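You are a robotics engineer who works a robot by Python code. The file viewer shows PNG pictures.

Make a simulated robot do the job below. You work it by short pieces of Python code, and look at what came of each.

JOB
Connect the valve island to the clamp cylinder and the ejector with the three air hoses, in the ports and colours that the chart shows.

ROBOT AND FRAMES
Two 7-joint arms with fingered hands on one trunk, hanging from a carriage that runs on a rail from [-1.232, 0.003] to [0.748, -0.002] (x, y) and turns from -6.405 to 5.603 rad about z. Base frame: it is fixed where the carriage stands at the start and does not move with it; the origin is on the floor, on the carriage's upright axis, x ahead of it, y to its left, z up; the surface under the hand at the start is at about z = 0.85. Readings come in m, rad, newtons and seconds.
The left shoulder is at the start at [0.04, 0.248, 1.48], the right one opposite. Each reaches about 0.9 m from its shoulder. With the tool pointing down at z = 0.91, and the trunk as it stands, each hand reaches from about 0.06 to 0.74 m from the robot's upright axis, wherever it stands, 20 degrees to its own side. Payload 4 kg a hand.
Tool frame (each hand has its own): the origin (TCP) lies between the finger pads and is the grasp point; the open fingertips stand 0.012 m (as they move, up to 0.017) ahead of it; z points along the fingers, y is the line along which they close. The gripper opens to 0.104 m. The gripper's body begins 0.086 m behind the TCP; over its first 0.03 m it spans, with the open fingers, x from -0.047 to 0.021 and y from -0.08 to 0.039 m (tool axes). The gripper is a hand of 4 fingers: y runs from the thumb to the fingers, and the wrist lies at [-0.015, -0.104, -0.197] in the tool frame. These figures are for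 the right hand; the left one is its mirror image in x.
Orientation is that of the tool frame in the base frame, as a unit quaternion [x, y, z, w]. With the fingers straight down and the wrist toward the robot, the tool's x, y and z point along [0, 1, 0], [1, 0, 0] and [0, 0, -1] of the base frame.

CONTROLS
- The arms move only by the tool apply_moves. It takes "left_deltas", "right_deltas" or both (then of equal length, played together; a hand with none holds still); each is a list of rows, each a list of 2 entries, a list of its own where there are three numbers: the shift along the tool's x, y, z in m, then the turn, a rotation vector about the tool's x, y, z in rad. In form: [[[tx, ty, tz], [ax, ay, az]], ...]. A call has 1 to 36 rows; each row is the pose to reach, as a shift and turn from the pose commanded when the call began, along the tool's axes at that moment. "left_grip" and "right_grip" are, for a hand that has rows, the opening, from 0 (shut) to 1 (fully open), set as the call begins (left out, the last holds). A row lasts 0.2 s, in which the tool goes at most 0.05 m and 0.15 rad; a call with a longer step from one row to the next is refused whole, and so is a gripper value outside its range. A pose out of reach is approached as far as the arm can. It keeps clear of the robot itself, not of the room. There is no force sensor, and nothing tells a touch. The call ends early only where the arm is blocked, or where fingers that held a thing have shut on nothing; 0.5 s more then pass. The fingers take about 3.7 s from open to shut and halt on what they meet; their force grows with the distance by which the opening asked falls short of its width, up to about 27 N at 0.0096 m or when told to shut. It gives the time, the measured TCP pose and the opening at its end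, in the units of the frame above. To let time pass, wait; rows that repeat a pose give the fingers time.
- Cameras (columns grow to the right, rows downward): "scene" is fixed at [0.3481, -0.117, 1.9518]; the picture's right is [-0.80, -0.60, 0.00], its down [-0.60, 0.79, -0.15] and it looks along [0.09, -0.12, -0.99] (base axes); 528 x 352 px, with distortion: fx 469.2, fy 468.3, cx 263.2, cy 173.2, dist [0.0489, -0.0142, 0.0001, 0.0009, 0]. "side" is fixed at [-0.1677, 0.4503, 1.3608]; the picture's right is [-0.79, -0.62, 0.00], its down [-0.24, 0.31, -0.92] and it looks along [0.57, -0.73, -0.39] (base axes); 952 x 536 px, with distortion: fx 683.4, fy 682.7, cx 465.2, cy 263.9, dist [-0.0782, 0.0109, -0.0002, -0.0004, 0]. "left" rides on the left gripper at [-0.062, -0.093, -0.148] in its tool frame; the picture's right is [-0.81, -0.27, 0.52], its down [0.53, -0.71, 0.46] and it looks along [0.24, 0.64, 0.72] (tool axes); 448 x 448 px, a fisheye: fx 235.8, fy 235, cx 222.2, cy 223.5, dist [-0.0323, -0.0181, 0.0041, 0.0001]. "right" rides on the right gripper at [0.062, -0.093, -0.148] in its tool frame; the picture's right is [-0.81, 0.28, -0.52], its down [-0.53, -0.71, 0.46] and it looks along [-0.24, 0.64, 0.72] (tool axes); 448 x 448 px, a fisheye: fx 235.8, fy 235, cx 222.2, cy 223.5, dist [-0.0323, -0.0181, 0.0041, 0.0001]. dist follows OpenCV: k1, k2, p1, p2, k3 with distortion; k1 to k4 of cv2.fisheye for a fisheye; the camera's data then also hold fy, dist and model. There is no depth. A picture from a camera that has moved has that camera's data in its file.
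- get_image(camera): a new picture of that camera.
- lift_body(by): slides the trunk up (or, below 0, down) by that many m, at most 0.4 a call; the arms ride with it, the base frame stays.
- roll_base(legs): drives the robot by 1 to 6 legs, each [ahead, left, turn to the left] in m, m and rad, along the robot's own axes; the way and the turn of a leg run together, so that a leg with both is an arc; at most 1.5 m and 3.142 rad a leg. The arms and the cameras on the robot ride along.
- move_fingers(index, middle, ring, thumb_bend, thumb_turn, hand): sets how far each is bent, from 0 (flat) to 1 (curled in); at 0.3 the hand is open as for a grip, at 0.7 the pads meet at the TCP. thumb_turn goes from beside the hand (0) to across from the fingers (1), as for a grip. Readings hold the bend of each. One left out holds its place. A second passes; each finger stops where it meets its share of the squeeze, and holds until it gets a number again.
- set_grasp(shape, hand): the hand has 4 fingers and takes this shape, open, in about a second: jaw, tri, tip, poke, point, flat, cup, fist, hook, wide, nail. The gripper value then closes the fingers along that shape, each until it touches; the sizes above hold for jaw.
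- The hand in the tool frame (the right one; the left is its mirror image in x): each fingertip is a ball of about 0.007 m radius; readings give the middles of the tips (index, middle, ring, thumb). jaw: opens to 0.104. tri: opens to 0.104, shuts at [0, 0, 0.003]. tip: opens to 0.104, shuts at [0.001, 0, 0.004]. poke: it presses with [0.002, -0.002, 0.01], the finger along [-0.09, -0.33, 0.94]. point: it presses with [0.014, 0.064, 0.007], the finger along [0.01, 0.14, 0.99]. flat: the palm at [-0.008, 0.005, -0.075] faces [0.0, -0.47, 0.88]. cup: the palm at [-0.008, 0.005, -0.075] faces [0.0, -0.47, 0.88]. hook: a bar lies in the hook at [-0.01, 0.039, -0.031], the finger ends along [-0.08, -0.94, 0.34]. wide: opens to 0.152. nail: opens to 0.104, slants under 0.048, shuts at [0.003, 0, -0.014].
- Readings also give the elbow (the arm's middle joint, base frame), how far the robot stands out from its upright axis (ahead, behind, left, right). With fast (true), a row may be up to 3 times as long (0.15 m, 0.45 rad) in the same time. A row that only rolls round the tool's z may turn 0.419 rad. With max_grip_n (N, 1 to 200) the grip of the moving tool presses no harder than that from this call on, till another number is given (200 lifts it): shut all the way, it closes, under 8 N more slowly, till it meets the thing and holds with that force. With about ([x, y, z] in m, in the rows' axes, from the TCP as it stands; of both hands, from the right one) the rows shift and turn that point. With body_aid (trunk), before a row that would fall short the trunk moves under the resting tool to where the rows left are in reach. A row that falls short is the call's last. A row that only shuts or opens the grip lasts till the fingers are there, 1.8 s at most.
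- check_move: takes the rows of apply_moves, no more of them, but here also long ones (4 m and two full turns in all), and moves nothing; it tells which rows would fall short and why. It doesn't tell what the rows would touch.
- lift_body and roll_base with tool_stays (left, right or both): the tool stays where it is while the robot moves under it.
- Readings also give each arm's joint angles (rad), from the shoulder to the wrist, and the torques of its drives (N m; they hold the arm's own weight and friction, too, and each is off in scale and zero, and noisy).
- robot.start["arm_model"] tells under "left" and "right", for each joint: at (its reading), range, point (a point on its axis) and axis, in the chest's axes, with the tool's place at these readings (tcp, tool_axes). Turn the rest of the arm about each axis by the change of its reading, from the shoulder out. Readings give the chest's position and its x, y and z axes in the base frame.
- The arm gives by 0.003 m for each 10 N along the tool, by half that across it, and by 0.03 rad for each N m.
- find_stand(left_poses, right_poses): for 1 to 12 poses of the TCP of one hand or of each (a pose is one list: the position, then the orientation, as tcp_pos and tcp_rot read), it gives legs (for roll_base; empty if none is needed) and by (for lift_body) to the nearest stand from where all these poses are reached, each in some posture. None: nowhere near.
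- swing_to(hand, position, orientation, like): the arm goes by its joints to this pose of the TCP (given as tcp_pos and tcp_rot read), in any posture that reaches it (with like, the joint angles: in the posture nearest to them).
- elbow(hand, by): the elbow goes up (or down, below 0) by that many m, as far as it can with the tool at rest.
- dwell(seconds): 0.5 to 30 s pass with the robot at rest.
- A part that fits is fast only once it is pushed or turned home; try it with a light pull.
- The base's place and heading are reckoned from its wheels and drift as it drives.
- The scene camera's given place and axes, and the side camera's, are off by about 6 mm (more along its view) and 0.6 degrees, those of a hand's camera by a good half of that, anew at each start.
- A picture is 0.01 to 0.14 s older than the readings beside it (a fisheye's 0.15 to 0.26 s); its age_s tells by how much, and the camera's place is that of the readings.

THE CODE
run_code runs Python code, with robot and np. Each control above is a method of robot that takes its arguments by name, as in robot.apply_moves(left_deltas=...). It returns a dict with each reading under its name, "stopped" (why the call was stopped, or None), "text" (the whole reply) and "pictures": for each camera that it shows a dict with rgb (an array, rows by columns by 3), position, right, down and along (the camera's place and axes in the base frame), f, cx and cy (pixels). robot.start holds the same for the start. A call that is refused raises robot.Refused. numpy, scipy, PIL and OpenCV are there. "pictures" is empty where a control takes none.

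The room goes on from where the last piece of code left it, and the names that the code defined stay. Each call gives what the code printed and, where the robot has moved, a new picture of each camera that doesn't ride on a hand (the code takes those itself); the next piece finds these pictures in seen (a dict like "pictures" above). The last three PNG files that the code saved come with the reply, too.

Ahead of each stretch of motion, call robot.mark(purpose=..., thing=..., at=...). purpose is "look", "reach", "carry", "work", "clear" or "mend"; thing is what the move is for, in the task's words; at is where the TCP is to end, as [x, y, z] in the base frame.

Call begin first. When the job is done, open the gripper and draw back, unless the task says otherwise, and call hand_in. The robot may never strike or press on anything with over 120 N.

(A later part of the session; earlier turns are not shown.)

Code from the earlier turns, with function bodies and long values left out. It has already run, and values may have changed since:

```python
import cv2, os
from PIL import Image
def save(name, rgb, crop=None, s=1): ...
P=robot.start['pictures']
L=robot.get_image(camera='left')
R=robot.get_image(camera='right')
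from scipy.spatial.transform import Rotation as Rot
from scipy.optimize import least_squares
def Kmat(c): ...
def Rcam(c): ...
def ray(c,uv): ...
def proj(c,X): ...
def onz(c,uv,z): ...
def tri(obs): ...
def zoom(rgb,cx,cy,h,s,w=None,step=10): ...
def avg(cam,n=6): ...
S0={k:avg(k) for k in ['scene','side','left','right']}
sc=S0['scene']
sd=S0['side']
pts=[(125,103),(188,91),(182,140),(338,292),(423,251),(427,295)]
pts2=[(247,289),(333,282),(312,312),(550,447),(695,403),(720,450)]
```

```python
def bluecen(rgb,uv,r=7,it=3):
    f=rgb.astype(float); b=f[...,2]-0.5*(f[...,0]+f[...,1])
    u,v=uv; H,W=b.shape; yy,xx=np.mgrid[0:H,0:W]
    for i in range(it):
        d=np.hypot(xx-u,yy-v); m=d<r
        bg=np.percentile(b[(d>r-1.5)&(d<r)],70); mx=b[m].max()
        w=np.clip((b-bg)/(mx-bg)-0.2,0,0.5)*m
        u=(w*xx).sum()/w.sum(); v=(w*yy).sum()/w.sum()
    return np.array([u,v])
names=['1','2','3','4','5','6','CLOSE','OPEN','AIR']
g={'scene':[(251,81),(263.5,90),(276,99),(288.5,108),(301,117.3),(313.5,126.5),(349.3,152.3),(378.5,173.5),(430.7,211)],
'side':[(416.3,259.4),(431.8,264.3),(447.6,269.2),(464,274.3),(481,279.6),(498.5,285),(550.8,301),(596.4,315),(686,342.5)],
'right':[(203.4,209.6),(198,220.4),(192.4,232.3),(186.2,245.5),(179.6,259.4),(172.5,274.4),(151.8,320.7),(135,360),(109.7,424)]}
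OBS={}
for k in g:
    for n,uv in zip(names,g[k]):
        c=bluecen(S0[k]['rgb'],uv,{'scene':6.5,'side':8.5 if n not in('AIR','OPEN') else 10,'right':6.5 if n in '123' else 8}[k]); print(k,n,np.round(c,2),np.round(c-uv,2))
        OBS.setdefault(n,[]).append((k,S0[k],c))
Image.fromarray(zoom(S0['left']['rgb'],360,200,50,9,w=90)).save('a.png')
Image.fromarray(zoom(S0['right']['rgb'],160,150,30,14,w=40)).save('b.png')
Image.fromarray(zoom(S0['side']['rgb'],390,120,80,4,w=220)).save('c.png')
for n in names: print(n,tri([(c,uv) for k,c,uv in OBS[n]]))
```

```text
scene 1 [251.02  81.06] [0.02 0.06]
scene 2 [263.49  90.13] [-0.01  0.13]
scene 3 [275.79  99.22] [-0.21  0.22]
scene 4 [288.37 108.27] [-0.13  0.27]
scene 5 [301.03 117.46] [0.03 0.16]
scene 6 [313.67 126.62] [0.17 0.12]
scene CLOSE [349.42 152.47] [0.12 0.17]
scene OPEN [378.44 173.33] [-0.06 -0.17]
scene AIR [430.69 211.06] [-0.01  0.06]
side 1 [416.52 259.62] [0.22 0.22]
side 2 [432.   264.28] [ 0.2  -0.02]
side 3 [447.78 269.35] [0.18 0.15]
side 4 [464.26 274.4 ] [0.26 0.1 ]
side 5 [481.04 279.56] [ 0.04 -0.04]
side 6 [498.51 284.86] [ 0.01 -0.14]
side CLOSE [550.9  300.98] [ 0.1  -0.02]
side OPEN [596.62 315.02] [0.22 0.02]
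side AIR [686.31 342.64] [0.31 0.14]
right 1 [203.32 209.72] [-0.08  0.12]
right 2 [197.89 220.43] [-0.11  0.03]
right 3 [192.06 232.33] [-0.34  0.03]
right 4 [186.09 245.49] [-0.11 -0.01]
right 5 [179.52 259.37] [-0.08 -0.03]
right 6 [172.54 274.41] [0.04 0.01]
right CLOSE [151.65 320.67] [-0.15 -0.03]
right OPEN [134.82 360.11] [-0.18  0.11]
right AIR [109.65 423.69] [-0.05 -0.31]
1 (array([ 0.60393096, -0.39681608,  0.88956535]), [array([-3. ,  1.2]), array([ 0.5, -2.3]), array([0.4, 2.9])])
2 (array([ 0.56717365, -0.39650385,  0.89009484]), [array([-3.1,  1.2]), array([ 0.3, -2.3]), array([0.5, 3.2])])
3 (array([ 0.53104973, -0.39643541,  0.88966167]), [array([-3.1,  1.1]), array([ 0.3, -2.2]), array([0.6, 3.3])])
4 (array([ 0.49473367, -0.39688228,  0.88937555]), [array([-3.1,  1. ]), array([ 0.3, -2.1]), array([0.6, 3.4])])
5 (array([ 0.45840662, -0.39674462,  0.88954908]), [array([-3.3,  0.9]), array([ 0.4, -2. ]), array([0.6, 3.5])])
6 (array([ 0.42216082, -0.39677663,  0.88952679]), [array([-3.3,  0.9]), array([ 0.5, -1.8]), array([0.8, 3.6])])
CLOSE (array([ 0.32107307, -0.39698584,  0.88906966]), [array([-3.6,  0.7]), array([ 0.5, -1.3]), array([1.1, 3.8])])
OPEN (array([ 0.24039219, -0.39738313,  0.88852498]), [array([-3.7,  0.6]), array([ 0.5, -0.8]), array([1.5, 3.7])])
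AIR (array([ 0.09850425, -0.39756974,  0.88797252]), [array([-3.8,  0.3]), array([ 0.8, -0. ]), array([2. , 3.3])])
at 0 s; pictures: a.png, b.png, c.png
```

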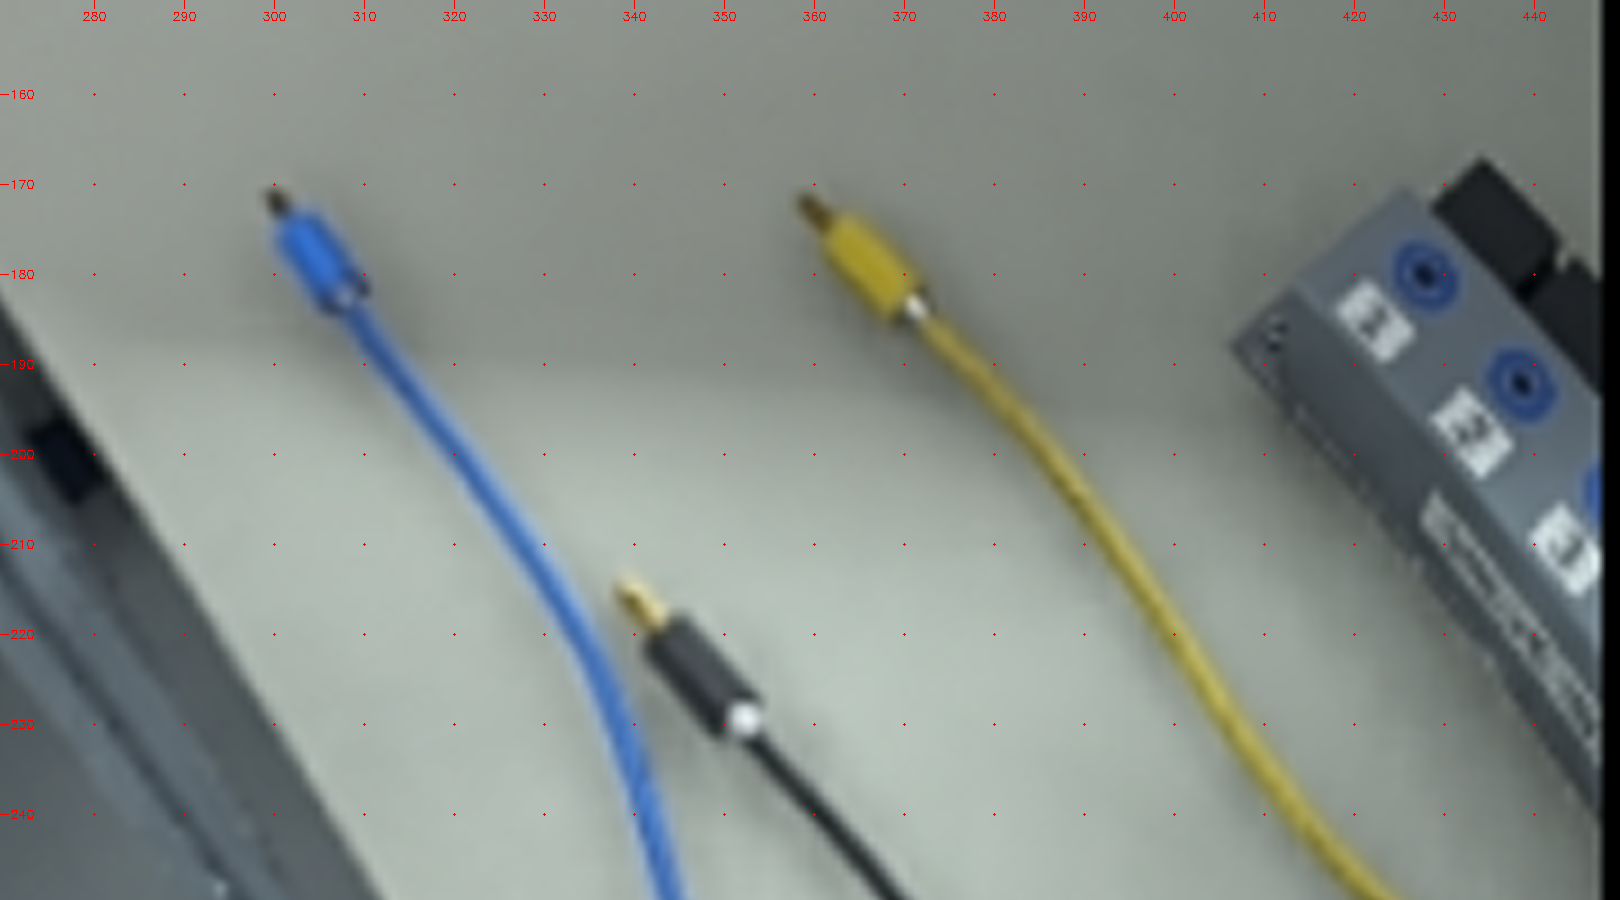

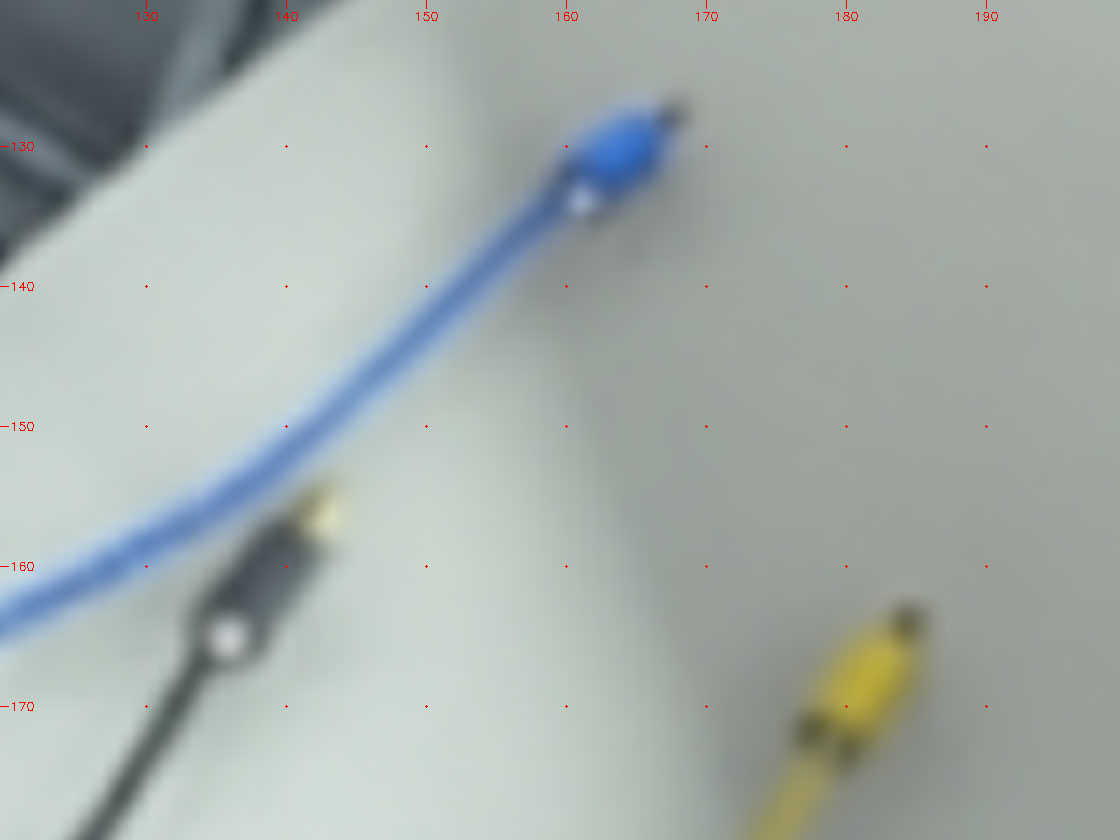

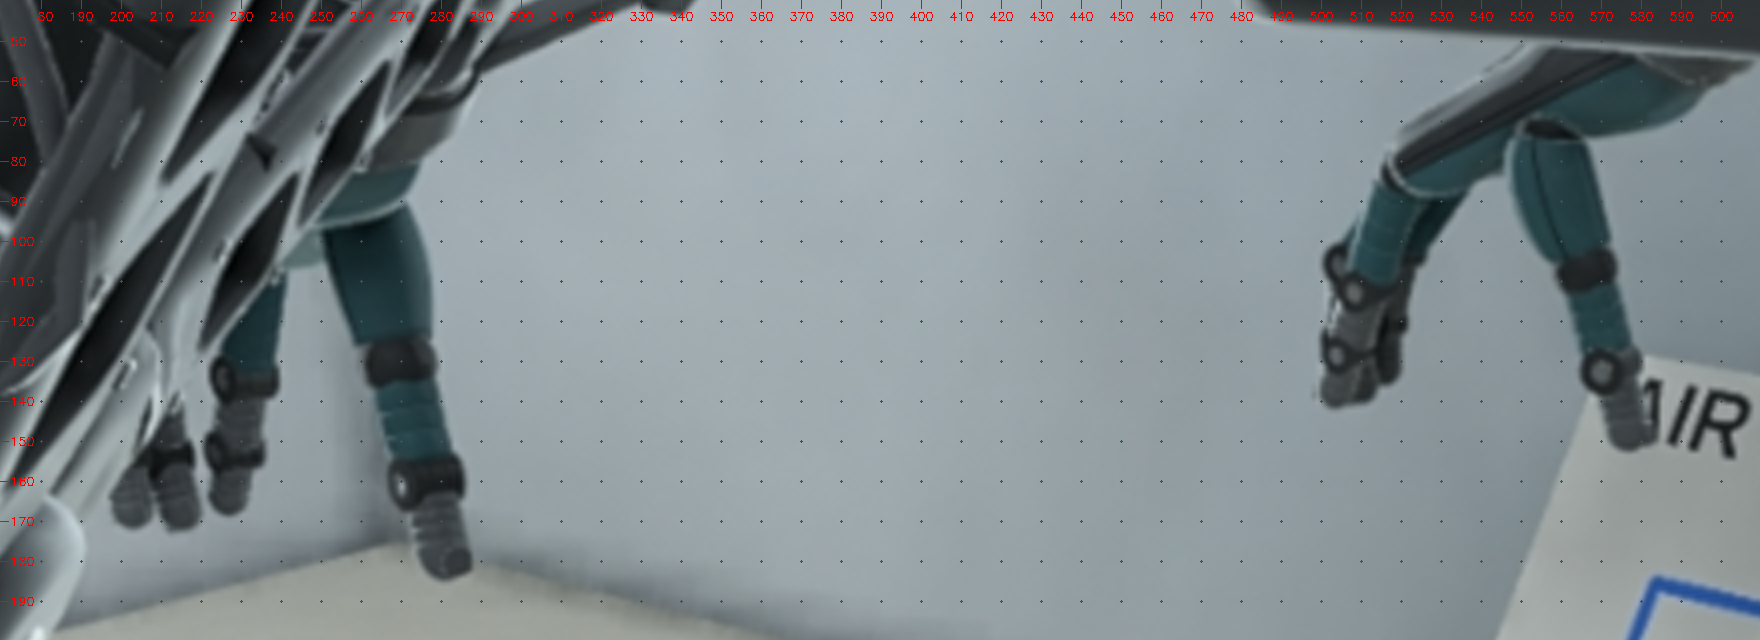

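```python
def add(n,k,uv,S=S0): OBS.setdefault(n,[]).append((k,S[k],np.array(uv,float)))
add('1','left',(427.9,180.1)); add('2','left',(438.6,192.2))
def z2(X,Y,cx,cy,h,s,ox=0,oy=0): return ((X-ox-(s-1)/2)/s+cx-h,(Y-oy-(s-1)/2)/s+cy-h)
# plug body centres
add('pB1','scene',z2(262,262,125,103,20,12)); add('pY1','scene',z2(742,250,188,91,20,12,480)); add('pK1','scene',z2(1221,253,182,140,20,12,960))
add('pB2','scene',z2(215,702,338,292,20,12,0,480)); add('pY2','scene',z2(705,713,423,251,20,12,480,480)); add('pK2','scene',z2(1174,712,427,295,20,12,960,480))
add('pB1','side',z2(248,240,247,289,30,8)); add('pY1','side',z2(736,239,333,282,30,8,480)); add('pK1','side',z2(1212,241,312,312,30,8,960))
add('pB2','side',z2(217,705,550,447,30,8,0,480)); add('pY2','side',z2(684,706,695,403,30,8,480,480)); add('pK2','side',z2(1169,710,720,450,30,8,960,480))
add('pB1','left',(305,178.6)); add('pY1','left',(366.4,179.2)); add('pK1','left',(347.6,224.8))
add('pB1','right',(163.4,131.0)); add('pY1','right',(181,168.9)); add('pK1','right',(138.1,161.5))
add('c2','scene',(366.5,81)); add('c2','right',(240.5,318.7)); add('c2','side',(562.3,240))
add('c4','side',(593,249.7)); add('c4','right',(227,349))
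add('c5','side',(609.6,255)); add('c5','right',(219.7,364.6))
add('c6','side',(626.3,260.4)); add('c6','right',(212,380.3))
add('cC','side',(657,270.2)); add('cC','right',(198.4,407.2))
add('cO','side',(688.4,280.2)); add('cO','right',(184.4,431.6))
def corr(c,p,hand):
    d=dict(c); R0=Rcam(c)
    R=R0@Rot.from_rotvec(p[3:6]).as_matrix()
    d['position']=c['position']+R0@p[:3]; d['right'],d['down'],d['along']=R.T
    return d
CAMS=['scene','side','left','right']
st=robot.start
def tipsW(st,h):
    return np.array(st[h+'_tcp_pos'])+Rot.from_quat(st[h+'_tcp_rot']).apply(np.array(st[h+'_fingertips']))
tl=tipsW(st,'left'); tr=tipsW(st,'right')
print(proj(sd,tl),proj(sd,tr),proj(S0['right'],tr),proj(S0['left'],tl))
KN=[('side',sd,tl[0],(226.8,163.8)),('side',sd,tl[1],(214.8,167.6)),('side',sd,tl[2],(203,166.8)),('side',sd,tl[3],(281,178.8)),('side',sd,tr[3],(577,147.5)),('side',sd,tr[0],(504,137.3))]
def bundle():
    N=list(OBS); X0=np.array([tri([(c,uv) for k,c,uv in OBS[n]])[0] for n in N])
    def f(p):
        cp={k:p[6*i:6*i+6] for i,k in enumerate(CAMS)}; zp,zt=p[24:26]; X=p[26:].reshape(-1,3); r=[]
        for n,x in zip(N,X):
            for k,c,uv in OBS[n]: r+=list((proj(corr(c,cp[k],k),x)-uv)/(0.15 if n in names else 0.35))
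            if n in names: r.append((x[2]-zp)/0.0003)
            if n[0]=='p': r.append((x[2]-zt)/0.0003)
        for k,c,x,uv in KN: r+=list((proj(corr(c,cp[k],k),x)-uv)/1.0)
        for k in CAMS:
            s=1 if k in('scene','side') else .6
            r+=list(cp[k][:3]/(np.array([.004,.004,.007])*s))+list(cp[k][3:]/(.007*s))
        return np.array(r)
    s=least_squares(f,np.r_[np.zeros(24),.893,.857,X0.ravel()],x_scale=0.001)
    C=np.linalg.inv(s.jac.T@s.jac); sg=np.sqrt(np.diag(C))
    print('cost',2*s.cost,len(s.fun)-len(s.x))
    return {k:s.x[6*i:6*i+6] for i,k in enumerate(CAMS)},dict(zip(N,s.x[26:].reshape(-1,3))),s.x[24:26],sg
CP,XP,zz,sg=bundle()
np.set_printoptions(precision=4,suppress=True,linewidth=160)
print(CP,zz,sg[24:32])
for n in XP: print(n,XP[n])
scC=corr(sc,CP['scene'],0); sdC=corr(sd,CP['side'],0)
zt=zz[1]-0.0075
print('edge',onz(scC,(153,169),zt),onz(scC,(385,350),zt),'end',onz(scC,(492,351),zt),'back',onz(sdC,(932,347),zt),onz(sdC,(270,176),zt))
print('chart bottom',onz(scC,(323.5,88),zt),onz(scC,(456,211),zt))
# chart plane
A=np.array([XP[n] for n in XP if n[0]=='c']); b0=onz(scC,(323.5,88),zt); b1=onz(scC,(456,211),zt)
n_=np.cross(b1-b0,A.mean(0)-b0); n_/=np.linalg.norm(n_); print(n_)
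for uv in [(805,170),(572,128)]:
    d=ray(sdC,uv); print('chart top',sdC['position']+d*((b0-sdC['position'])@n_)/(d@n_))
print('other table corner',onz(scC,(86,124),zt))
```

```text
[[229.40169493 160.30239118]
 [218.08331346 162.59882489]
 [204.77437895 161.88997155]
 [283.50007479 174.37982756]] [[506.10029619 133.1443342 ]
 [511.89347858 132.09051896]
 [517.89866679 127.28503122]
 [578.21664074 143.47612757]] [[232.4043894  213.03526122]
 [245.82484127 222.35096242]
 [261.61302255 228.84783735]
 [196.02652095 334.56435395]] [[213.03506629 215.31180337]
 [199.27729415 223.53939157]
 [181.92547803 230.8011906 ]
 [248.92180061 338.0071907 ]]
cost 34.69584748281201 82
{'scene': array([ 0.0002,  0.0008,  0.0081, -0.0051, -0.0051,  0.0019]), 'side': array([ 0.0014, -0.0007,  0.0024,  0.0052,  0.0006,  0.0036]), 'left': array([ 0.0002, -0.0024,  0.0025, -0.0014,  0.0006, -0.005 ]), 'right': array([-0.0011,  0.0023, -0.0053, -0.0067, -0.0015, -0.0019])} [0.8966 0.858 ] [0.0017 0.0017 0.0021 0.0023 0.0017 0.002  0.0022 0.0017]
1 [ 0.597  -0.3918  0.8965]
2 [ 0.5608 -0.3916  0.8967]
3 [ 0.5249 -0.3913  0.8966]
4 [ 0.4889 -0.3916  0.8965]
5 [ 0.453  -0.3915  0.8966]
6 [ 0.4172 -0.3914  0.8967]
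CLOSE [ 0.3172 -0.3912  0.8967]
OPEN [ 0.2375 -0.3912  0.8967]
AIR [ 0.0977 -0.391   0.8966]
pB1 [ 0.809  -0.1774  0.858 ]
pY1 [ 0.7095 -0.2933  0.858 ]
pK1 [ 0.646  -0.1893  0.8579]
pB2 [ 0.1588 -0.1254  0.858 ]
pY2 [ 0.0572 -0.3146  0.8581]
pK2 [-0.0034 -0.2382  0.8579]
c2 [ 0.3819 -0.5328  0.941 ]
c4 [ 0.3166 -0.5227  0.9418]
c5 [ 0.284  -0.5186  0.9415]
c6 [ 0.2518 -0.514   0.9414]
cC [ 0.1959 -0.5068  0.9412]
cO [ 0.1417 -0.4984  0.9417]
edge [ 0.6622 -0.0933  0.8505] [-0.0038 -0.087   0.8505] end [-0.1888 -0.2272  0.8505] back [-0.191  -0.6901  0.8505] [ 1.4216 -0.6911  0.8505]
chart bottom [ 0.4576 -0.4947  0.8505] [ 0.041  -0.4375  0.8505]
[0.1208 0.8792 0.4609]
chart top [ 0.0205 -0.5747  1.1176]
chart top [ 0.4289 -0.6299  1.1157]
other table corner [ 0.8574 -0.0825  0.8505]
at 0 s; pictures: none, as the robot has not moved
```

```python
from scipy.spatial.transform import Slerp
AM=robot.start['arm_model']
def fk(h,q):
    m=AM[h]; R=np.eye(3); t=np.zeros(3); P_=[];A_=[]
    for i in range(7):
        p=np.array(m['point'][i]); a=np.array(m['axis'][i]); a=a/np.linalg.norm(a)
        P_.append(R@p+t); A_.append(R@a)
        Ri=Rot.from_rotvec(a*(q[i]-m['at'][i])).as_matrix()
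        t=R@(p-Ri@p)+t; R=R@Ri
    return R@np.array(m['tcp'])+t, R@np.array(m['tool_axes']).T, np.array(P_),np.array(A_)
def jac(h,q):
    p,R,P_,A_=fk(h,q); return p,R,np.vstack([np.cross(A_,p-P_).T,A_.T]),P_
def ik(h,q,p,R,it=30):
    q=np.array(q,float); rg=np.array(AM[h]['range']); mid=rg.mean(1); hw=(rg[:,1]-rg[:,0])/2
    for i in range(it):
        p0,R0,J,P_=jac(h,q); e=np.r_[p-p0,0.3*Rot.from_matrix(R@R0.T).as_rotvec()]; J[3:]*=0.3
        Ji=J.T@np.linalg.inv(J@J.T+1e-5*np.eye(6))
        g=-0.05*((q-mid)/hw)**5
        dq=Ji@e+(np.eye(7)-Ji@J)@g*(i<it-4); dq*=min(1,0.2/max(1e-9,np.abs(dq).max()))
        q=np.clip(q+dq,rg[:,0],rg[:,1])
    return q,np.linalg.norm(e),P_
def gframe(h,a,n,al):
    a=np.array(a,float);a/=np.linalg.norm(a); n=np.array(n,float); n-=a*(n@a); n/=np.linalg.norm(n)
    z=n*np.cos(al)+a*np.sin(al); x=(a*np.cos(al)-n*np.sin(al))*(1 if h=='right' else -1)
    return np.array([x,np.cross(z,x),z]).T
D=np.radians
def az(d): return np.array([np.cos(D(d)),np.sin(D(d)),0])
Z=np.array([0,0,1.])
def rows_from(p0,R0,poses):
    return [[list(map(float,R0.T@(p-p0))),list(map(float,Rot.from_matrix(R0.T@R).as_rotvec()))] for p,R in poses]
def pose(st,h): return np.array(st[h+'_tcp_pos']),Rot.from_quat(st[h+'_tcp_rot']).as_matrix()
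def tobase(poses,X,psi,dz=0):
    Rz=Rot.from_euler('z',-psi).as_matrix(); return [(Rz@(p-np.array([X,0,dz])),Rz@R) for p,R in poses]
# plug directions from the scene picture (ferrule, tip)
ends={'pB1':((318,312),(148,158),125,103,0,0),'pY1':((815,293),(618,157),188,91,480,0),'pK1':((1290,295),(1085,168),182,140,960,0),
'pB2':((148,638),(342,815),338,292,0,480),'pY2':((618,660),(840,802),423,251,480,480),'pK2':((1098,668),(1324,803),427,295,960,480)}
AX={}
for n,(a,b,cx,cy,ox,oy) in ends.items():
    A=onz(scC,z2(*a,cx,cy,20,12,ox,oy),0.858);B=onz(scC,z2(*b,cx,cy,20,12,ox,oy),0.858); d=B-A
    AX[n]=d/np.linalg.norm(d); print(n,np.degrees(np.arctan2(d[1],d[0])),(B-XP[n])@AX[n],(A-XP[n])@AX[n])
AL=D(20)
def seq(h,pl,po,phi):
    Rg=gframe(h,AX[pl],-Z,AL); Ri=gframe(h,-Z,-az(phi),AL)
    return [(XP[pl]+0.08*Z,Rg),(XP[pl]+0.005*Z,Rg),(XP[pl]+0.06*Z,Rg),(XP[po]+0.08*Z,Ri),(XP[po]+0.015*Z,Ri),(XP[po]+0.04*Z+0.06*az(phi),Ri)]
def sim(h,poses,q,verbose=True):
    ch=np.array([0,0,1.48]); p0,R0,_,_=fk(h,q); p0=p0+ch; out=[]
    for p,R in poses:
        n=int(max(np.linalg.norm(p-p0)/0.05,Rot.from_matrix(R0.T@R).magnitude()/0.15))+1
        sl=Slerp([0,1],Rot.from_matrix([R0,R])); em=0;dm=0
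        for t in np.linspace(0,1,n+1)[1:]:
            q1,e,P_=ik(h,q,p0+(p-p0)*t-ch,sl(t).as_matrix(),10); em=max(em,e); dm=max(dm,np.abs(q1-q).max()); q=q1
        if verbose: print('  ',np.round(q,2),round(em,4),round(dm,2),'elb',np.round(P_[3]+ch,2))
        p0,R0=p,R
    return q
for X,psi,dz in [(0.72,-90,0),(0.72,-90,-0.1),(0.55,-60,-0.05)]:
    ps=tobase(seq('right','pK1','5',55)+seq('right','pB1','2',55),X,D(psi),dz)
    print(X,psi,dz); sim('right',ps,st['right_joint angles'])
    try: print(robot.check_move(right_deltas=rows_from(*pose(st,'right'),ps)))
    except robot.Refused as e: print(e)
```

```text
pB1 -5.192177996815353 0.031178504773424303 -0.015802379866054147
pY1 1.78466228864492 0.031019774564190382 -0.01780536239045887
pK1 4.963100276171784 0.03186843101836716 -0.01639415926297136
pB2 174.79049381099884 0.030901918661073346 -0.0166838756620481
pY2 -176.30367825317808 0.03024293192608046 -0.017473881362080855
pK2 -173.94205125189902 0.03076808937698572 -0.0158675410954971
0.72 -90 0
   [-0.94  0.15 -0.33  2.15 -0.   -0.51  0.28] 0.0203 0.12 elb [-0.2  -0.29  1.27]
   [-0.81  0.16 -0.34  1.88  0.01 -0.36  0.32] 0.0 0.14 elb [-0.17 -0.29  1.24]
   [-0.9   0.19 -0.35  2.09 -0.04 -0.47  0.36] 0.0 0.1 elb [-0.19 -0.3   1.26]
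   [-0.63  0.31 -0.21  1.89 -1.77 -0.24  0.62] 0.0 0.31 elb [-0.12 -0.34  1.21]
   [-0.47  0.44 -0.42  1.63 -1.9  -0.47  0.91] 0.0 0.16 elb [-0.07 -0.38  1.2 ]
   [-0.61  0.44 -0.46  1.78 -1.85 -0.53  0.77] 0.0 0.08 elb [-0.11 -0.37  1.22]
   [-0.71  0.04 -0.82  1.88 -0.95 -0.75  1.27] 0.0 0.12 elb [-0.16 -0.24  1.22]
   [-0.59  0.03 -0.81  1.62 -1.04 -0.65  1.49] 0.0 0.14 elb [-0.12 -0.24  1.2 ]
   [-0.61  0.1  -0.88  1.81 -0.95 -0.79  1.39] 0.0 0.1 elb [-0.13 -0.26  1.2 ]
   [-0.12  0.63 -1.03  1.84 -1.25 -0.95  0.44] 0.0 0.09 elb [ 0.02 -0.42  1.2 ]
   [-0.08  0.54 -1.07  1.58 -1.39 -0.93  0.64] 0.0 0.13 elb [ 0.03 -0.39  1.19]
   [-0.16  0.53 -1.11  1.7  -1.41 -1.02  0.54] 0.0 0.06 elb [ 0.01 -0.39  1.19]
{'stopped': None, 'text': 'right hand would fall short: row 1 (row 1: joint 4 at its end (1 is at the shoulder); short by 0.383 m and 0.349 rad; another posture of the arm reaches the last pose; with body_aid the robot looks for a place from which the rows are in reach)\nright fingertips at the last pose, as now bent (base frame): [[0.376, -0.078, 0.93], [0.382, -0.081, 0.945], [0.383, -0.082, 0.963], [0.31, -0.174, 0.936]]', 'right hand would fall short': 'row 1 (row 1: joint 4 at its end (1 is at the shoulder); short by 0.383 m and 0.349 rad; another posture of the arm reaches the last pose; with body_aid the robot looks for a place from which the rows are in reach)', 'right fingertips at the last pose, as now bent (base frame)': [[0.376, -0.078, 0.93], [0.382, -0.081, 0.945], [0.383, -0.082, 0.963], [0.31, -0.174, 0.936]], 'pictures': {}}
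0.72 -90 -0.1
   [-1.05  0.2  -0.37  2.48 -0.1  -0.72  0.35] 0.0769 0.13 elb [-0.22 -0.3   1.3 ]
   [-0.95  0.23 -0.37  2.24 -0.1  -0.57  0.43] 0.0 0.12 elb [-0.2  -0.31  1.27]
   [-1.    0.28 -0.4   2.42 -0.15 -0.69  0.49] 0.0 0.09 elb [-0.21 -0.33  1.28]
   [-0.57  0.82 -0.44  2.23 -1.09 -0.69  0.26] 0.0 0.1 elb [-0.06 -0.48  1.27]
   [-0.51  0.72 -0.51  2.02 -1.31 -0.62  0.46] 0.0 0.12 elb [-0.06 -0.45  1.25]
   [-0.61  0.74 -0.58  2.15 -1.36 -0.74  0.4 ] 0.0 0.07 elb [-0.08 -0.45  1.26]
   [-0.65  0.13 -1.02  2.16 -0.89 -1.06  1.19] 0.0 0.12 elb [-0.14 -0.27  1.21]
   [-0.57  0.17 -0.99  1.95 -0.89 -0.95  1.37] 0.0 0.11 elb [-0.12 -0.28  1.2 ]
   [-0.57  0.19 -1.05  2.11 -0.87 -1.08  1.29] 0.0 0.08 elb [-0.12 -0.28  1.2 ]
   [-0.07  0.77 -1.06  2.18 -1.03 -1.08  0.2 ] 0.0 0.11 elb [ 0.04 -0.46  1.23]
   [-0.07  0.7  -1.09  1.97 -1.16 -1.02  0.36] 0.0 0.11 elb [ 0.04 -0.44  1.21]
   [-0.15  0.66 -1.15  2.07 -1.22 -1.12  0.28] 0.0 0.05 elb [ 0.01 -0.43  1.21]
{'stopped': None, 'text': 'right hand would fall short: row 1, 2, 3, 4 (row 1: joint 4 at its end (1 is at the shoulder); short by 0.342 m and 0.349 rad; another posture of the arm reaches the last pose; with body_aid the robot looks for a place from which the rows are in reach)\nright fingertips at the last pose, as now bent (base frame): [[0.376, -0.078, 1.03], [0.382, -0.081, 1.045], [0.383, -0.082, 1.063], [0.31, -0.174, 1.036]]', 'right hand would fall short': 'row 1, 2, 3, 4 (row 1: joint 4 at its end (1 is at the shoulder); short by 0.342 m and 0.349 rad; another posture of the arm reaches the last pose; with body_aid the robot looks for a place from which the rows are in reach)', 'right fingertips at the last pose, as now bent (base frame)': [[0.376, -0.078, 1.03], [0.382, -0.081, 1.045], [0.383, -0.082, 1.063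], [0.31, -0.174, 1.036]], 'pictures': {}}
0.55 -60 -0.05
   [-0.96 -0.07 -0.61  2.15 -1.02 -0.73  1.28] 0.0561 0.21 elb [-0.21 -0.21  1.27]
   [-0.81 -0.01 -0.59  1.91 -1.06 -0.69  1.52] 0.0 0.12 elb [-0.18 -0.23  1.24]
   [-0.82  0.08 -0.68  2.09 -1.   -0.85  1.46] 0.0 0.09 elb [-0.18 -0.26  1.24]
   [-0.52  0.64 -0.76  2.1  -1.31 -1.34  0.44] 0.0 0.11 elb [-0.08 -0.43  1.23]
   [-0.45  0.58 -0.79  1.86 -1.35 -1.3   0.59] 0.0 0.12 elb [-0.07 -0.41  1.22]
   [-0.48  0.49 -0.87  1.92 -1.43 -1.38  0.49] 0.0 0.05 elb [-0.08 -0.38  1.21]
   [-0.36 -0.2  -0.98  1.66 -1.07 -1.3   1.73] 0.0 0.14 elb [-0.05 -0.16  1.18]
   [-0.27 -0.18 -0.98  1.43 -1.04 -1.21  1.92] 0.0 0.12 elb [-0.03 -0.17  1.17]
   [-0.29 -0.16 -1.02  1.6  -1.01 -1.32  1.8 ] 0.0 0.09 elb [-0.03 -0.17  1.17]
   [-0.2   0.44 -0.98  1.94 -1.24 -1.47  0.3 ] 0.0 0.14 elb [-0.   -0.36  1.18]
   [-0.19  0.38 -0.98  1.71 -1.28 -1.4   0.47] 0.0 0.12 elb [-0.   -0.35  1.17]
   [-0.22  0.27 -1.03  1.73 -1.36 -1.47  0.39] 0.0 0.06 elb [-0.02 -0.31  1.16]
{'stopped': None, 'text': 'right hand would fall short: row 1, 2, 3, 4 (row 1: joint 4 at its end (1 is at the shoulder); short by 0.409 m and 0.541 rad; another posture of the arm reaches the last pose; with body_aid the robot looks for a place from which the rows are in reach)\nright fingertips at the last pose, as now bent (base frame): [[0.371, -0.108, 0.98], [0.375, -0.114, 0.995], [0.376, -0.116, 1.013], [0.266, -0.159, 0.986]]', 'right hand would fall short': 'row 1, 2, 3, 4 (row 1: joint 4 at its end (1 is at the shoulder); short by 0.409 m and 0.541 rad; another posture of the arm reaches the last pose; with body_aid the robot looks for a place from which the rows are in reach)', 'right fingertips at the last pose, as now bent (base frame)': [[0.371, -0.108, 0.98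], [0.375, -0.114, 0.995], [0.376, -0.116, 1.013], [0.266, -0.159, 0.986]], 'pictures': {}}
at 0 s; pictures: scene, side
```

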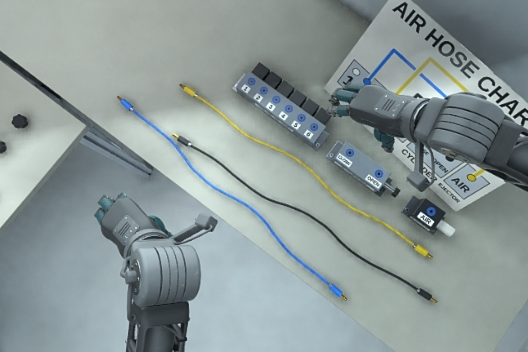

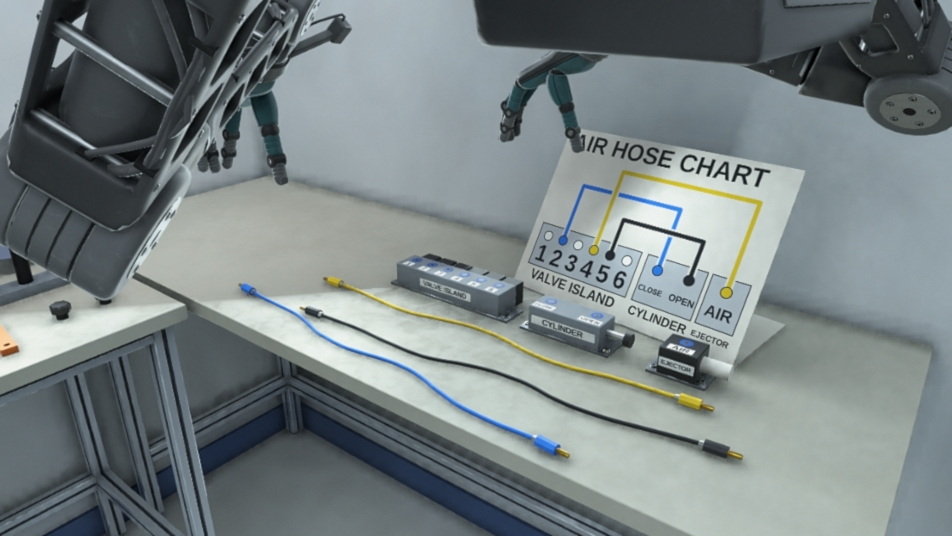

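```python
def pq(p,R): return list(map(float,p))+list(map(float,Rot.from_matrix(R).as_quat()))
ps=[seq('right',a,b,55)[i] for a,b in [('pK1','5'),('pY1','4'),('pB1','2')] for i in (0,1,3,4)]
print(robot.find_stand(right_poses=[pq(*x) for x in ps])['text'])
ps=[seq('left',a,b,120)[i] for a,b in [('pB2','CLOSE'),('pK2','OPEN'),('pY2','AIR')] for i in (0,1,3,4)]
print(robot.find_stand(left_poses=[pq(*x) for x in ps])['text'])
for X,psi,dz in [(0.72,-90,0),(0.72,-100,0),(0.68,-95,0),(0.72,-80,0)]:
  for a,b in [('pK1','5'),('pY1','4'),('pB1','2')]:
    ps=[(np.array([0.33,-0.22,1.0]),pose(st,'right')[1])]+tobase(seq('right',a,b,55),X,D(psi),dz)
    try: print(X,psi,a,robot.check_move(right_deltas=rows_from(*pose(st,'right'),ps))['text'].split('\n')[0])
    except robot.Refused as e: print(e)
for X,psi,dz in [(0.0,-90,0),(0.0,-75,0),(-0.1,-75,0)]:
  for a,b in [('pB2','CLOSE'),('pK2','OPEN'),('pY2','AIR')]:
    ps=[(np.array([0.4,0.05,1.0]),pose(st,'left')[1])]+tobase(seq('left',a,b,110),X,D(psi),dz)
    try: print(X,psi,a,robot.check_move(left_deltas=rows_from(*pose(st,'left'),ps))['text'].split('\n')[0])
    except robot.Refused as e: print(e)
```

```text
legs: [[0.3026, -0.0008, 0.0]]
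by: -0.1
legs: [[0.0, 0.0, -0.524]]
by: -0.1
0.72 -90 pK1 every row is in reach
0.72 -90 pY1 every row is in reach
0.72 -90 pB1 every row is in reach
0.72 -100 pK1 every row is in reach
0.72 -100 pY1 every row is in reach
0.72 -100 pB1 every row is in reach
0.68 -95 pK1 every row is in reach
0.68 -95 pY1 every row is in reach
0.68 -95 pB1 every row is in reach
0.72 -80 pK1 every row is in reach
0.72 -80 pY1 every row is in reach
0.72 -80 pB1 every row is in reach
0.0 -90 pB2 every row is in reach
0.0 -90 pK2 every row is in reach
0.0 -90 pY2 every row is in reach
0.0 -75 pB2 every row is in reach
0.0 -75 pK2 every row is in reach
0.0 -75 pY2 every row is in reach
-0.1 -75 pB2 every row is in reach
-0.1 -75 pK2 every row is in reach
-0.1 -75 pY2 every row is in reach
at 0 s; pictures: scene, side
```

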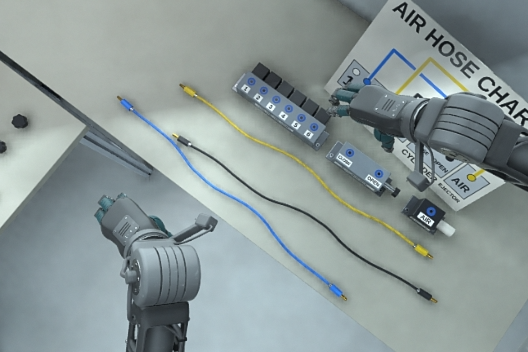

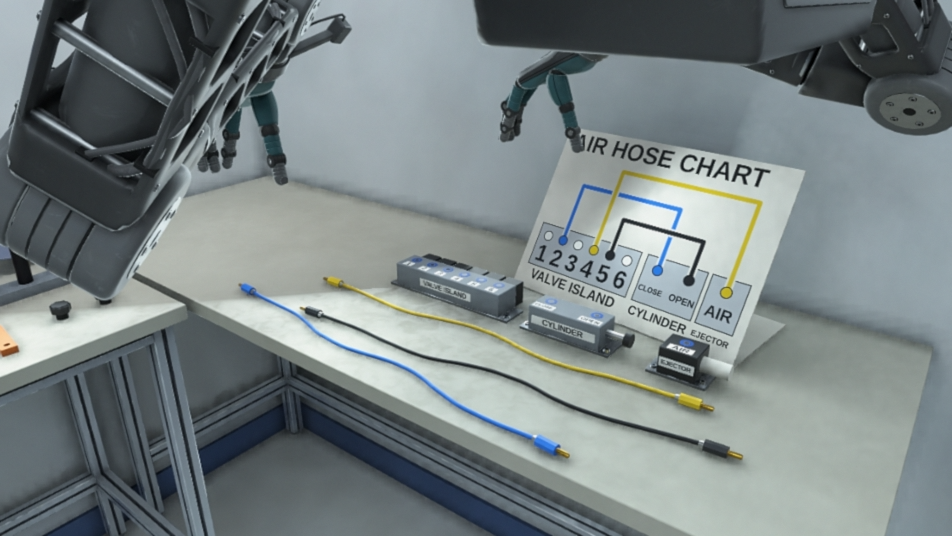

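```python
robot.mark(purpose="reach",thing="black air hose, valve island end",at=[0.646,-0.189,0.862])
st=robot.roll_base(legs=[[0.72,0,0],[0,0,-np.pi/2]]); print(st['text'])
st=robot.set_grasp(shape='tri',hand='right'); print(st['text'])
S1={k:avg(k,4) for k in CAMS}; st1=st
save('a.png',np.hstack([S1['left']['rgb'],S1['right']['rgb']]),None,2)
```

```text
clock: 7.6
left_tcp_pos: [0.6995, -0.5325, 1.1503]
left_tcp_rot: [1.0, -0.003, 0.001, 0.0]
left_opening: 0.1035
left_shape: jaw
left_bend: [0.3, 0.3, 0.3, 0.3, 0.97]
left_fingertips: [[-0.0056, 0.0583, 0.004], [0.0104, 0.0593, 0.0038], [0.0284, 0.0599, -0.0008], [-0.0002, -0.0588, 0.0019]]
left_joint angles: [0.688, 0.175, -0.972, 1.735, 0.133, -1.614, 0.983]
left_joint torques: [16.88, -2.53, 6.11, 5.6, -0.65, 0.46, -0.05]
left_elbow: [1.0059, -0.2617, 1.2418]
right_tcp_pos: [0.3537, -0.3365, 1.1508]
right_tcp_rot: [1.0, -0.003, 0.0, -0.001]
right_opening: 0.1037
right_shape: jaw
right_bend: [0.3, 0.3, 0.3, 0.3, 0.97]
right_fingertips: [[0.0055, 0.0575, 0.0026], [-0.0113, 0.0587, 0.004], [-0.0276, 0.0591, -0.0005], [0.0002, -0.0591, 0.0021]]
right_joint angles: [-0.716, 0.625, 0.508, 2.505, 0.667, -1.225, 0.253]
right_joint torques: [0.46, 7.23, 5.25, 5.98, -0.04, 0.62, -0.03]
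right_elbow: [0.2776, 0.1081, 1.27]
trunk travel left (down, up): [-0.602, 0.161]
robot x, y, heading: [0.7298, 0.0005, -1.573]
stands out: [0.608, 0.172, 0.348, 0.527]
chest position: [0.728, -0.0019, 1.4797]
chest axes: [[-0.005, -1.0, -0.0001], [1.0, -0.005, -0.0002], [0.0002, -0.0001, 1.0]]
clock: 8.5
left_tcp_pos: [0.7012, -0.5337, 1.1496]
left_tcp_rot: [1.0, -0.002, 0.0, 0.0]
left_opening: 0.1035
left_shape: jaw
left_bend: [0.3, 0.3, 0.3, 0.3, 0.97]
left_fingertips: [[-0.0056, 0.0583, 0.004], [0.0104, 0.0593, 0.0038], [0.0284, 0.0599, -0.0008], [-0.0002, -0.0588, 0.0019]]
left_joint angles: [0.686, 0.176, -0.972, 1.737, 0.133, -1.614, 0.983]
left_joint torques: [16.55, -3.17, 5.86, 5.44, -0.62, 0.37, -0.03]
left_elbow: [1.0059, -0.2617, 1.2418]
right_tcp_pos: [0.3543, -0.3364, 1.1512]
right_tcp_rot: [1.0, -0.002, 0.0, -0.001]
right_opening: 0.1023
right_shape: tri
right_bend: [0.31, 0.3, 0.92, 0.3, 0.97]
right_fingertips: [[0.0072, 0.0584, 0.0029], [-0.0093, 0.0584, 0.0044], [-0.0249, -0.0077, -0.0501], [0.001, -0.0604, 0.0018]]
right_joint angles: [-0.716, 0.625, 0.508, 2.505, 0.667, -1.227, 0.253]
right_joint torques: [0.24, 7.04, 5.36, 5.87, 0.02, 0.71, -0.1]
right_elbow: [0.2791, 0.1073, 1.2699]
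trunk travel left (down, up): [-0.602, 0.161]
robot x, y, heading: [0.7298, 0.0005, -1.571]
stands out: [0.608, 0.172, 0.348, 0.527]
chest position: [0.7282, -0.002, 1.4797]
chest axes: [[-0.0038, -1.0, 0.0], [1.0, -0.0038, 0.0], [0.0, 0.0, 1.0]]
at 9 s; pictures: scene, side, a.png
```

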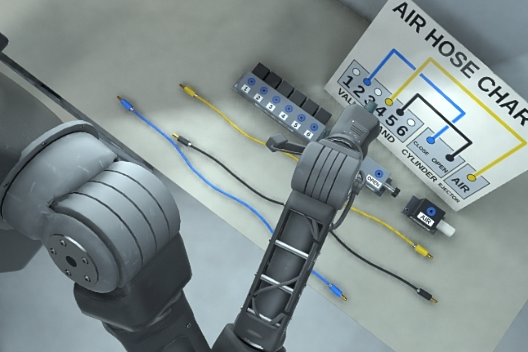

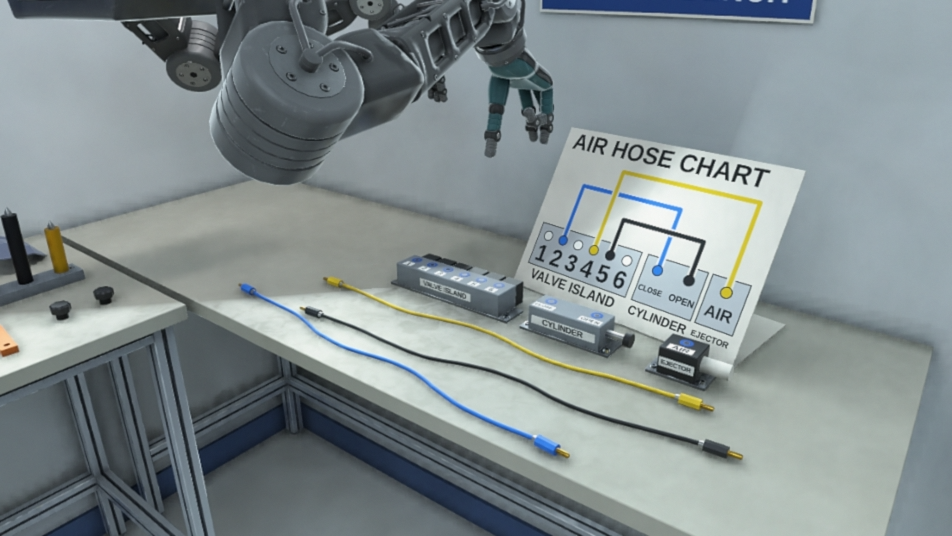

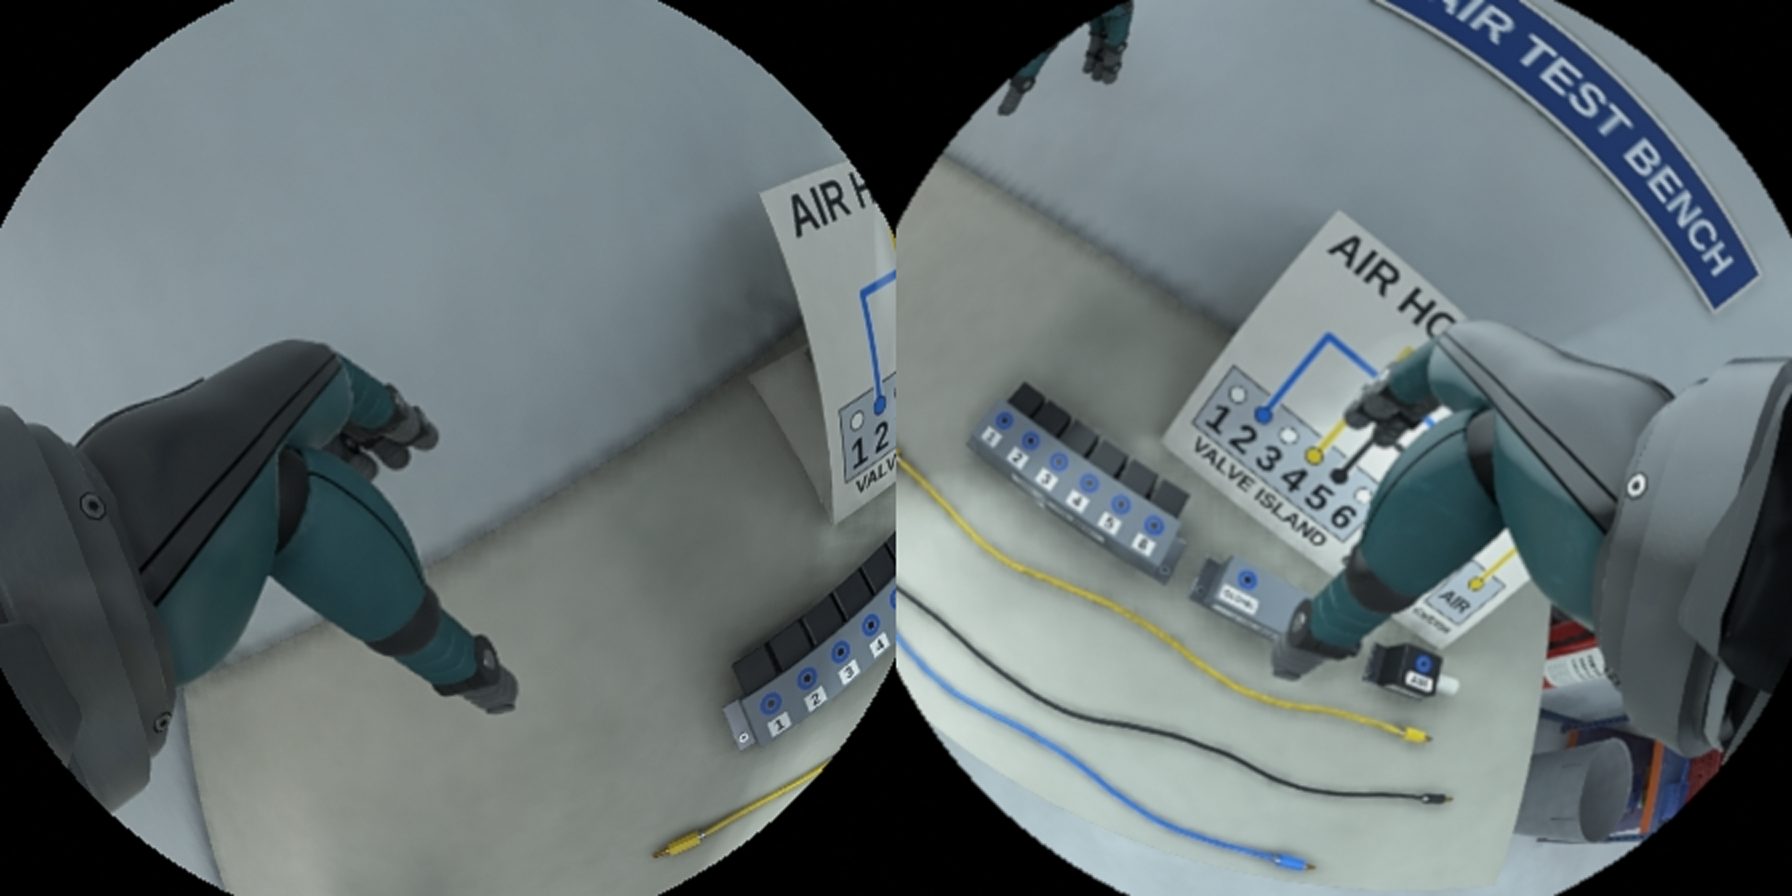

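```python
from scipy.ndimage import map_coordinates, gaussian_filter, gaussian_filter1d
from scipy.sparse import lil_matrix
# ---- general bundle
VIEWS={'scene':('scene',0,sc),'side':('side',0,sd),'left0':('left',0,S0['left']),'right0':('right',0,S0['right'])}
O2=[]
for n in OBS:
    for k,c,uv in OBS[n]: O2.append((n,k if k in('scene','side') else k+'0',np.array(uv),0.15 if n in names else 0.35))
KN2=[('side',0,x,np.array(uv),1.0) for k,c,x,uv in KN]
EP={0:np.zeros(3),1:np.zeros(3)}; EC={0:np.zeros(3),1:np.array([0.728,0,0])}; VN={}
def e2w(e,p,EP_=None):
    q=(EP_ or EP)[e]; Rz=Rot.from_rotvec([0,0,q[2]]).as_matrix()
    return Rz@(p-EC[e])+EC[e]+np.array([q[0],q[1],0]),Rz
def w2e(e,p):
    q=EP[e]; Rz=Rot.from_rotvec([0,0,q[2]]).as_matrix()
    return Rz.T@(p-EC[e]-np.array([q[0],q[1],0]))+EC[e]
def camW(k,e,c,vn=None,CP_=None,EP_=None):
    d=corr(c,(CP_ or CP)[k],0)
    if k in('left','right'):
        p,Rz=e2w(e,d['position'],EP_); R=Rz@np.array([d['right'],d['down'],d['along']]).T
        if vn is not None: p=p+vn[:3]; R=Rot.from_rotvec(vn[3:]).as_matrix()@R
        d['position']=p; d['right'],d['down'],d['along']=R.T
    return d
def V(v): k,e,c=VIEWS[v]; return camW(k,e,c,VN.get(v))
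ZZ=np.array([0.8966,0.858])
def bundle2(show=True):
    global CP,EP,VN,XP,ZZ
    N=sorted({o[0] for o in O2}); HV=[v for v in VIEWS if VIEWS[v][0] in('left','right')]; ES=[e for e in EP if e]
    byv={v:[o for o in O2 if o[1]==v] for v in VIEWS}; byv={v:( [N.index(o[0]) for o in l],np.array([o[2] for o in l]),np.array([o[3] for o in l])) for v,l in byv.items() if l}
    ip=[i for i,n in enumerate(N) if n in names]; it=[i for i,n in enumerate(N) if n[0]=='p']
    def un(p):
        cp={k:p[6*i:6*i+6] for i,k in enumerate(CAMS)}; j=26
        ep={0:np.zeros(3)}
        for e in ES: ep[e]=p[j:j+3]; j+=3
        vn={}
        for v in HV: vn[v]=p[j:j+6]; j+=6
        return cp,p[24:26],ep,vn,p[j:].reshape(-1,3)
    def f(p):
        cp,zz,ep,vn,X=un(p); r=[]
        for v,(ii,uv,s) in byv.items():
            k,e,c=VIEWS[v]; r.append(((proj(camW(k,e,c,vn.get(v),cp,ep),X[ii])-uv)/s[:,None]).ravel())
        for v,e,x,uv,s in KN2:
            k,_,c=VIEWS[v]; r.append((proj(camW(k,0,c,None,cp,ep),e2w(e,x,ep)[0])-uv)/s)
        r+= [(X[ip,2]-zz[0])/0.0002,(X[it,2]-zz[1])/0.0003]
        for k in CAMS:
            s=1 if k in('scene','side') else .6
            r+=[cp[k][:3]/(np.array([.004,.004,.007])*s),cp[k][3:]/(.007*s)]
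        for e in ES: r.append(ep[e]/np.array([.008,.002,.01]))
        for v in HV: r.append(vn[v]/np.array([.0007]*3+[.001]*3))
        return np.concatenate(r)
    p0=np.concatenate([CP[k] for k in CAMS]+[ZZ]+[EP[e] for e in ES]+[VN.get(v,np.zeros(6)) for v in HV]+[XP[n] for n in N])
    for i in range(3):
        r0=f(p0); J=np.array([(f(p0+1e-6*d)-r0)/1e-6 for d in np.eye(len(p0))]).T
        dp=np.linalg.lstsq(J,-r0,rcond=None)[0]; p0=p0+dp
        if np.abs(dp).max()<3e-4: break
    r0=f(p0); sg=np.sqrt(np.diag(np.linalg.inv(J.T@J)))
    CP,ZZ,EP,VN,X=un(p0); XP.update(dict(zip(N,X)))
    if show:
        print('chi2',round(r0@r0,1),'dof',len(r0)-len(p0),'ZZ',ZZ,sg[24:26],'EP',EP); print(CP)
        for n,v,uv,s in O2:
            e=proj(V(v),XP[n])-uv
            if np.abs(e).max()>2.5*s: print('  big',n,v,e)
def sample(c,pts):
    sh=pts.shape[:-1]; uv=proj(c,pts.reshape(-1,3))
    return np.stack([map_coordinates(c['rgb'][...,i].astype(float),[uv[:,1],uv[:,0]],order=1) for i in range(3)],-1).reshape(*sh,3)
def findport(c,X,r=0.0135):
    X=X.copy(); g=np.arange(-0.016,0.01601,0.0004); gx,gy=np.meshgrid(g,g); d=np.hypot(gx,gy)
    for i in range(6):
        f=sample(c,X+np.stack([gx,gy,0*gx],-1)); b=f[...,2]-0.5*(f[...,0]+f[...,1]); m=d<r
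        bg=np.percentile(b[(d>r-0.002)&m],60); w=np.clip((b-bg)/(b[m].max()-bg)-0.2,0,0.4)*m
        X=X+np.array([(w*gx).sum(),(w*gy).sum(),0])/w.sum()
    return proj(c,X),X
def addview(v,k,e,c,ports):
    VIEWS[v]=(k,e,c); cw=V(v)
    for n in ports:
        uv,X=findport(cw,XP[n]); print(v,n,np.round(uv,2),np.round((X-XP[n])*1000,1)); O2.append((n,v,uv,0.2))
addview('right1','right',1,S1['right'],['1','2','3','4','5','6','CLOSE','AIR'])
addview('left1','left',1,S1['left'],['1','2','3','4'])
RB,RS,HB,TIP=0.0075,0.003,0.015,0.031
def plugline(c,p,a):
    a=a/np.linalg.norm(a); v=p-c['position']; s=np.cross(a,v); s/=np.linalg.norm(s); t=np.cross(a,s); L=[]
    th=np.linspace(0,2*np.pi,25)[:,None]; ring=np.cos(th)*s+np.sin(th)*t
    for d,r in[(-HB,RB),(HB,RB),(TIP,RS*0.7)]: L.append(p+a*d+r*ring)
    for sg in(-1,1):
        L.append(np.array([p-a*HB+sg*RB*s,p+a*HB+sg*RB*s])); L.append(np.array([p+a*HB+sg*RS*s,p+a*(TIP-.0015)+sg*RS*s]))
    return L
def circ(p,r,n=Z):
    s=np.cross(n,[0.3,0.9,0.1]); s/=np.linalg.norm(s); t=np.cross(n/np.linalg.norm(n),s); th=np.linspace(0,2*np.pi,25)[:,None]; return p+r*(np.cos(th)*s+np.sin(th)*t)
def over(c,cen,lines,h=25,s=10,w=None,both=True,col=(255,0,255)):
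    w=w or h; u,v=np.round(proj(c,cen)); im=zoom(c['rgb'],u,v,h,s,w); im0=im.copy()
    for L in lines:
        q=(proj(c,L)-[u-w,v-h])*s+(s-1)/2
        cv2.polylines(im,[np.round(q*16).astype(np.int32)],False,col,1,cv2.LINE_AA,4)
    return np.vstack([im0,im]) if both else im
def out(name,ims): Image.fromarray(np.hstack(ims)).save(name)
out('a.png',[over(V(v),XP[n],plugline(V(v),XP[n],AX[n]),16,13) for v,n in[('right1','pB2'),('right1','pK2'),('right1','pY2'),('left1','pY1')]])
for v,n in[('right1','pB2'),('right1','pK2'),('right1','pY2'),('left1','pY1')]: print(proj(V(v),XP[n]))
```

```text
right1 1 [ 53.72 209.89] [-0.1 -3.7  0. ]
right1 2 [ 66.95 219.96] [ 0.1 -4.1  0. ]
right1 3 [ 80.98 230.64] [ 0.3 -3.8  0. ]
right1 4 [ 96.17 241.16] [ 0.6 -3.8  0. ]
right1 5 [112.09 251.83] [ 0.7 -3.9  0. ]
right1 6 [128.7  262.39] [ 0.6 -3.9  0. ]
right1 CLOSE [175.45 289.49] [ 1.  -4.1  0. ]
right1 AIR [263.27 331.6 ] [ 2. -4.  0.]
left1 1 [385.12 351.44] [0.6 0.  0. ]
left1 2 [403.14 338.75] [ 1.  -0.1  0. ]
left1 3 [419.96 325.62] [0.8 0.1 0. ]
left1 4 [435.03 312.09] [0.9 0.3 0. ]
[196.3948 432.5621]
[268.6717 400.467 ]
[258.0516 368.6663]
[341.8637 421.5384]
at 9 s; pictures: a.png
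```

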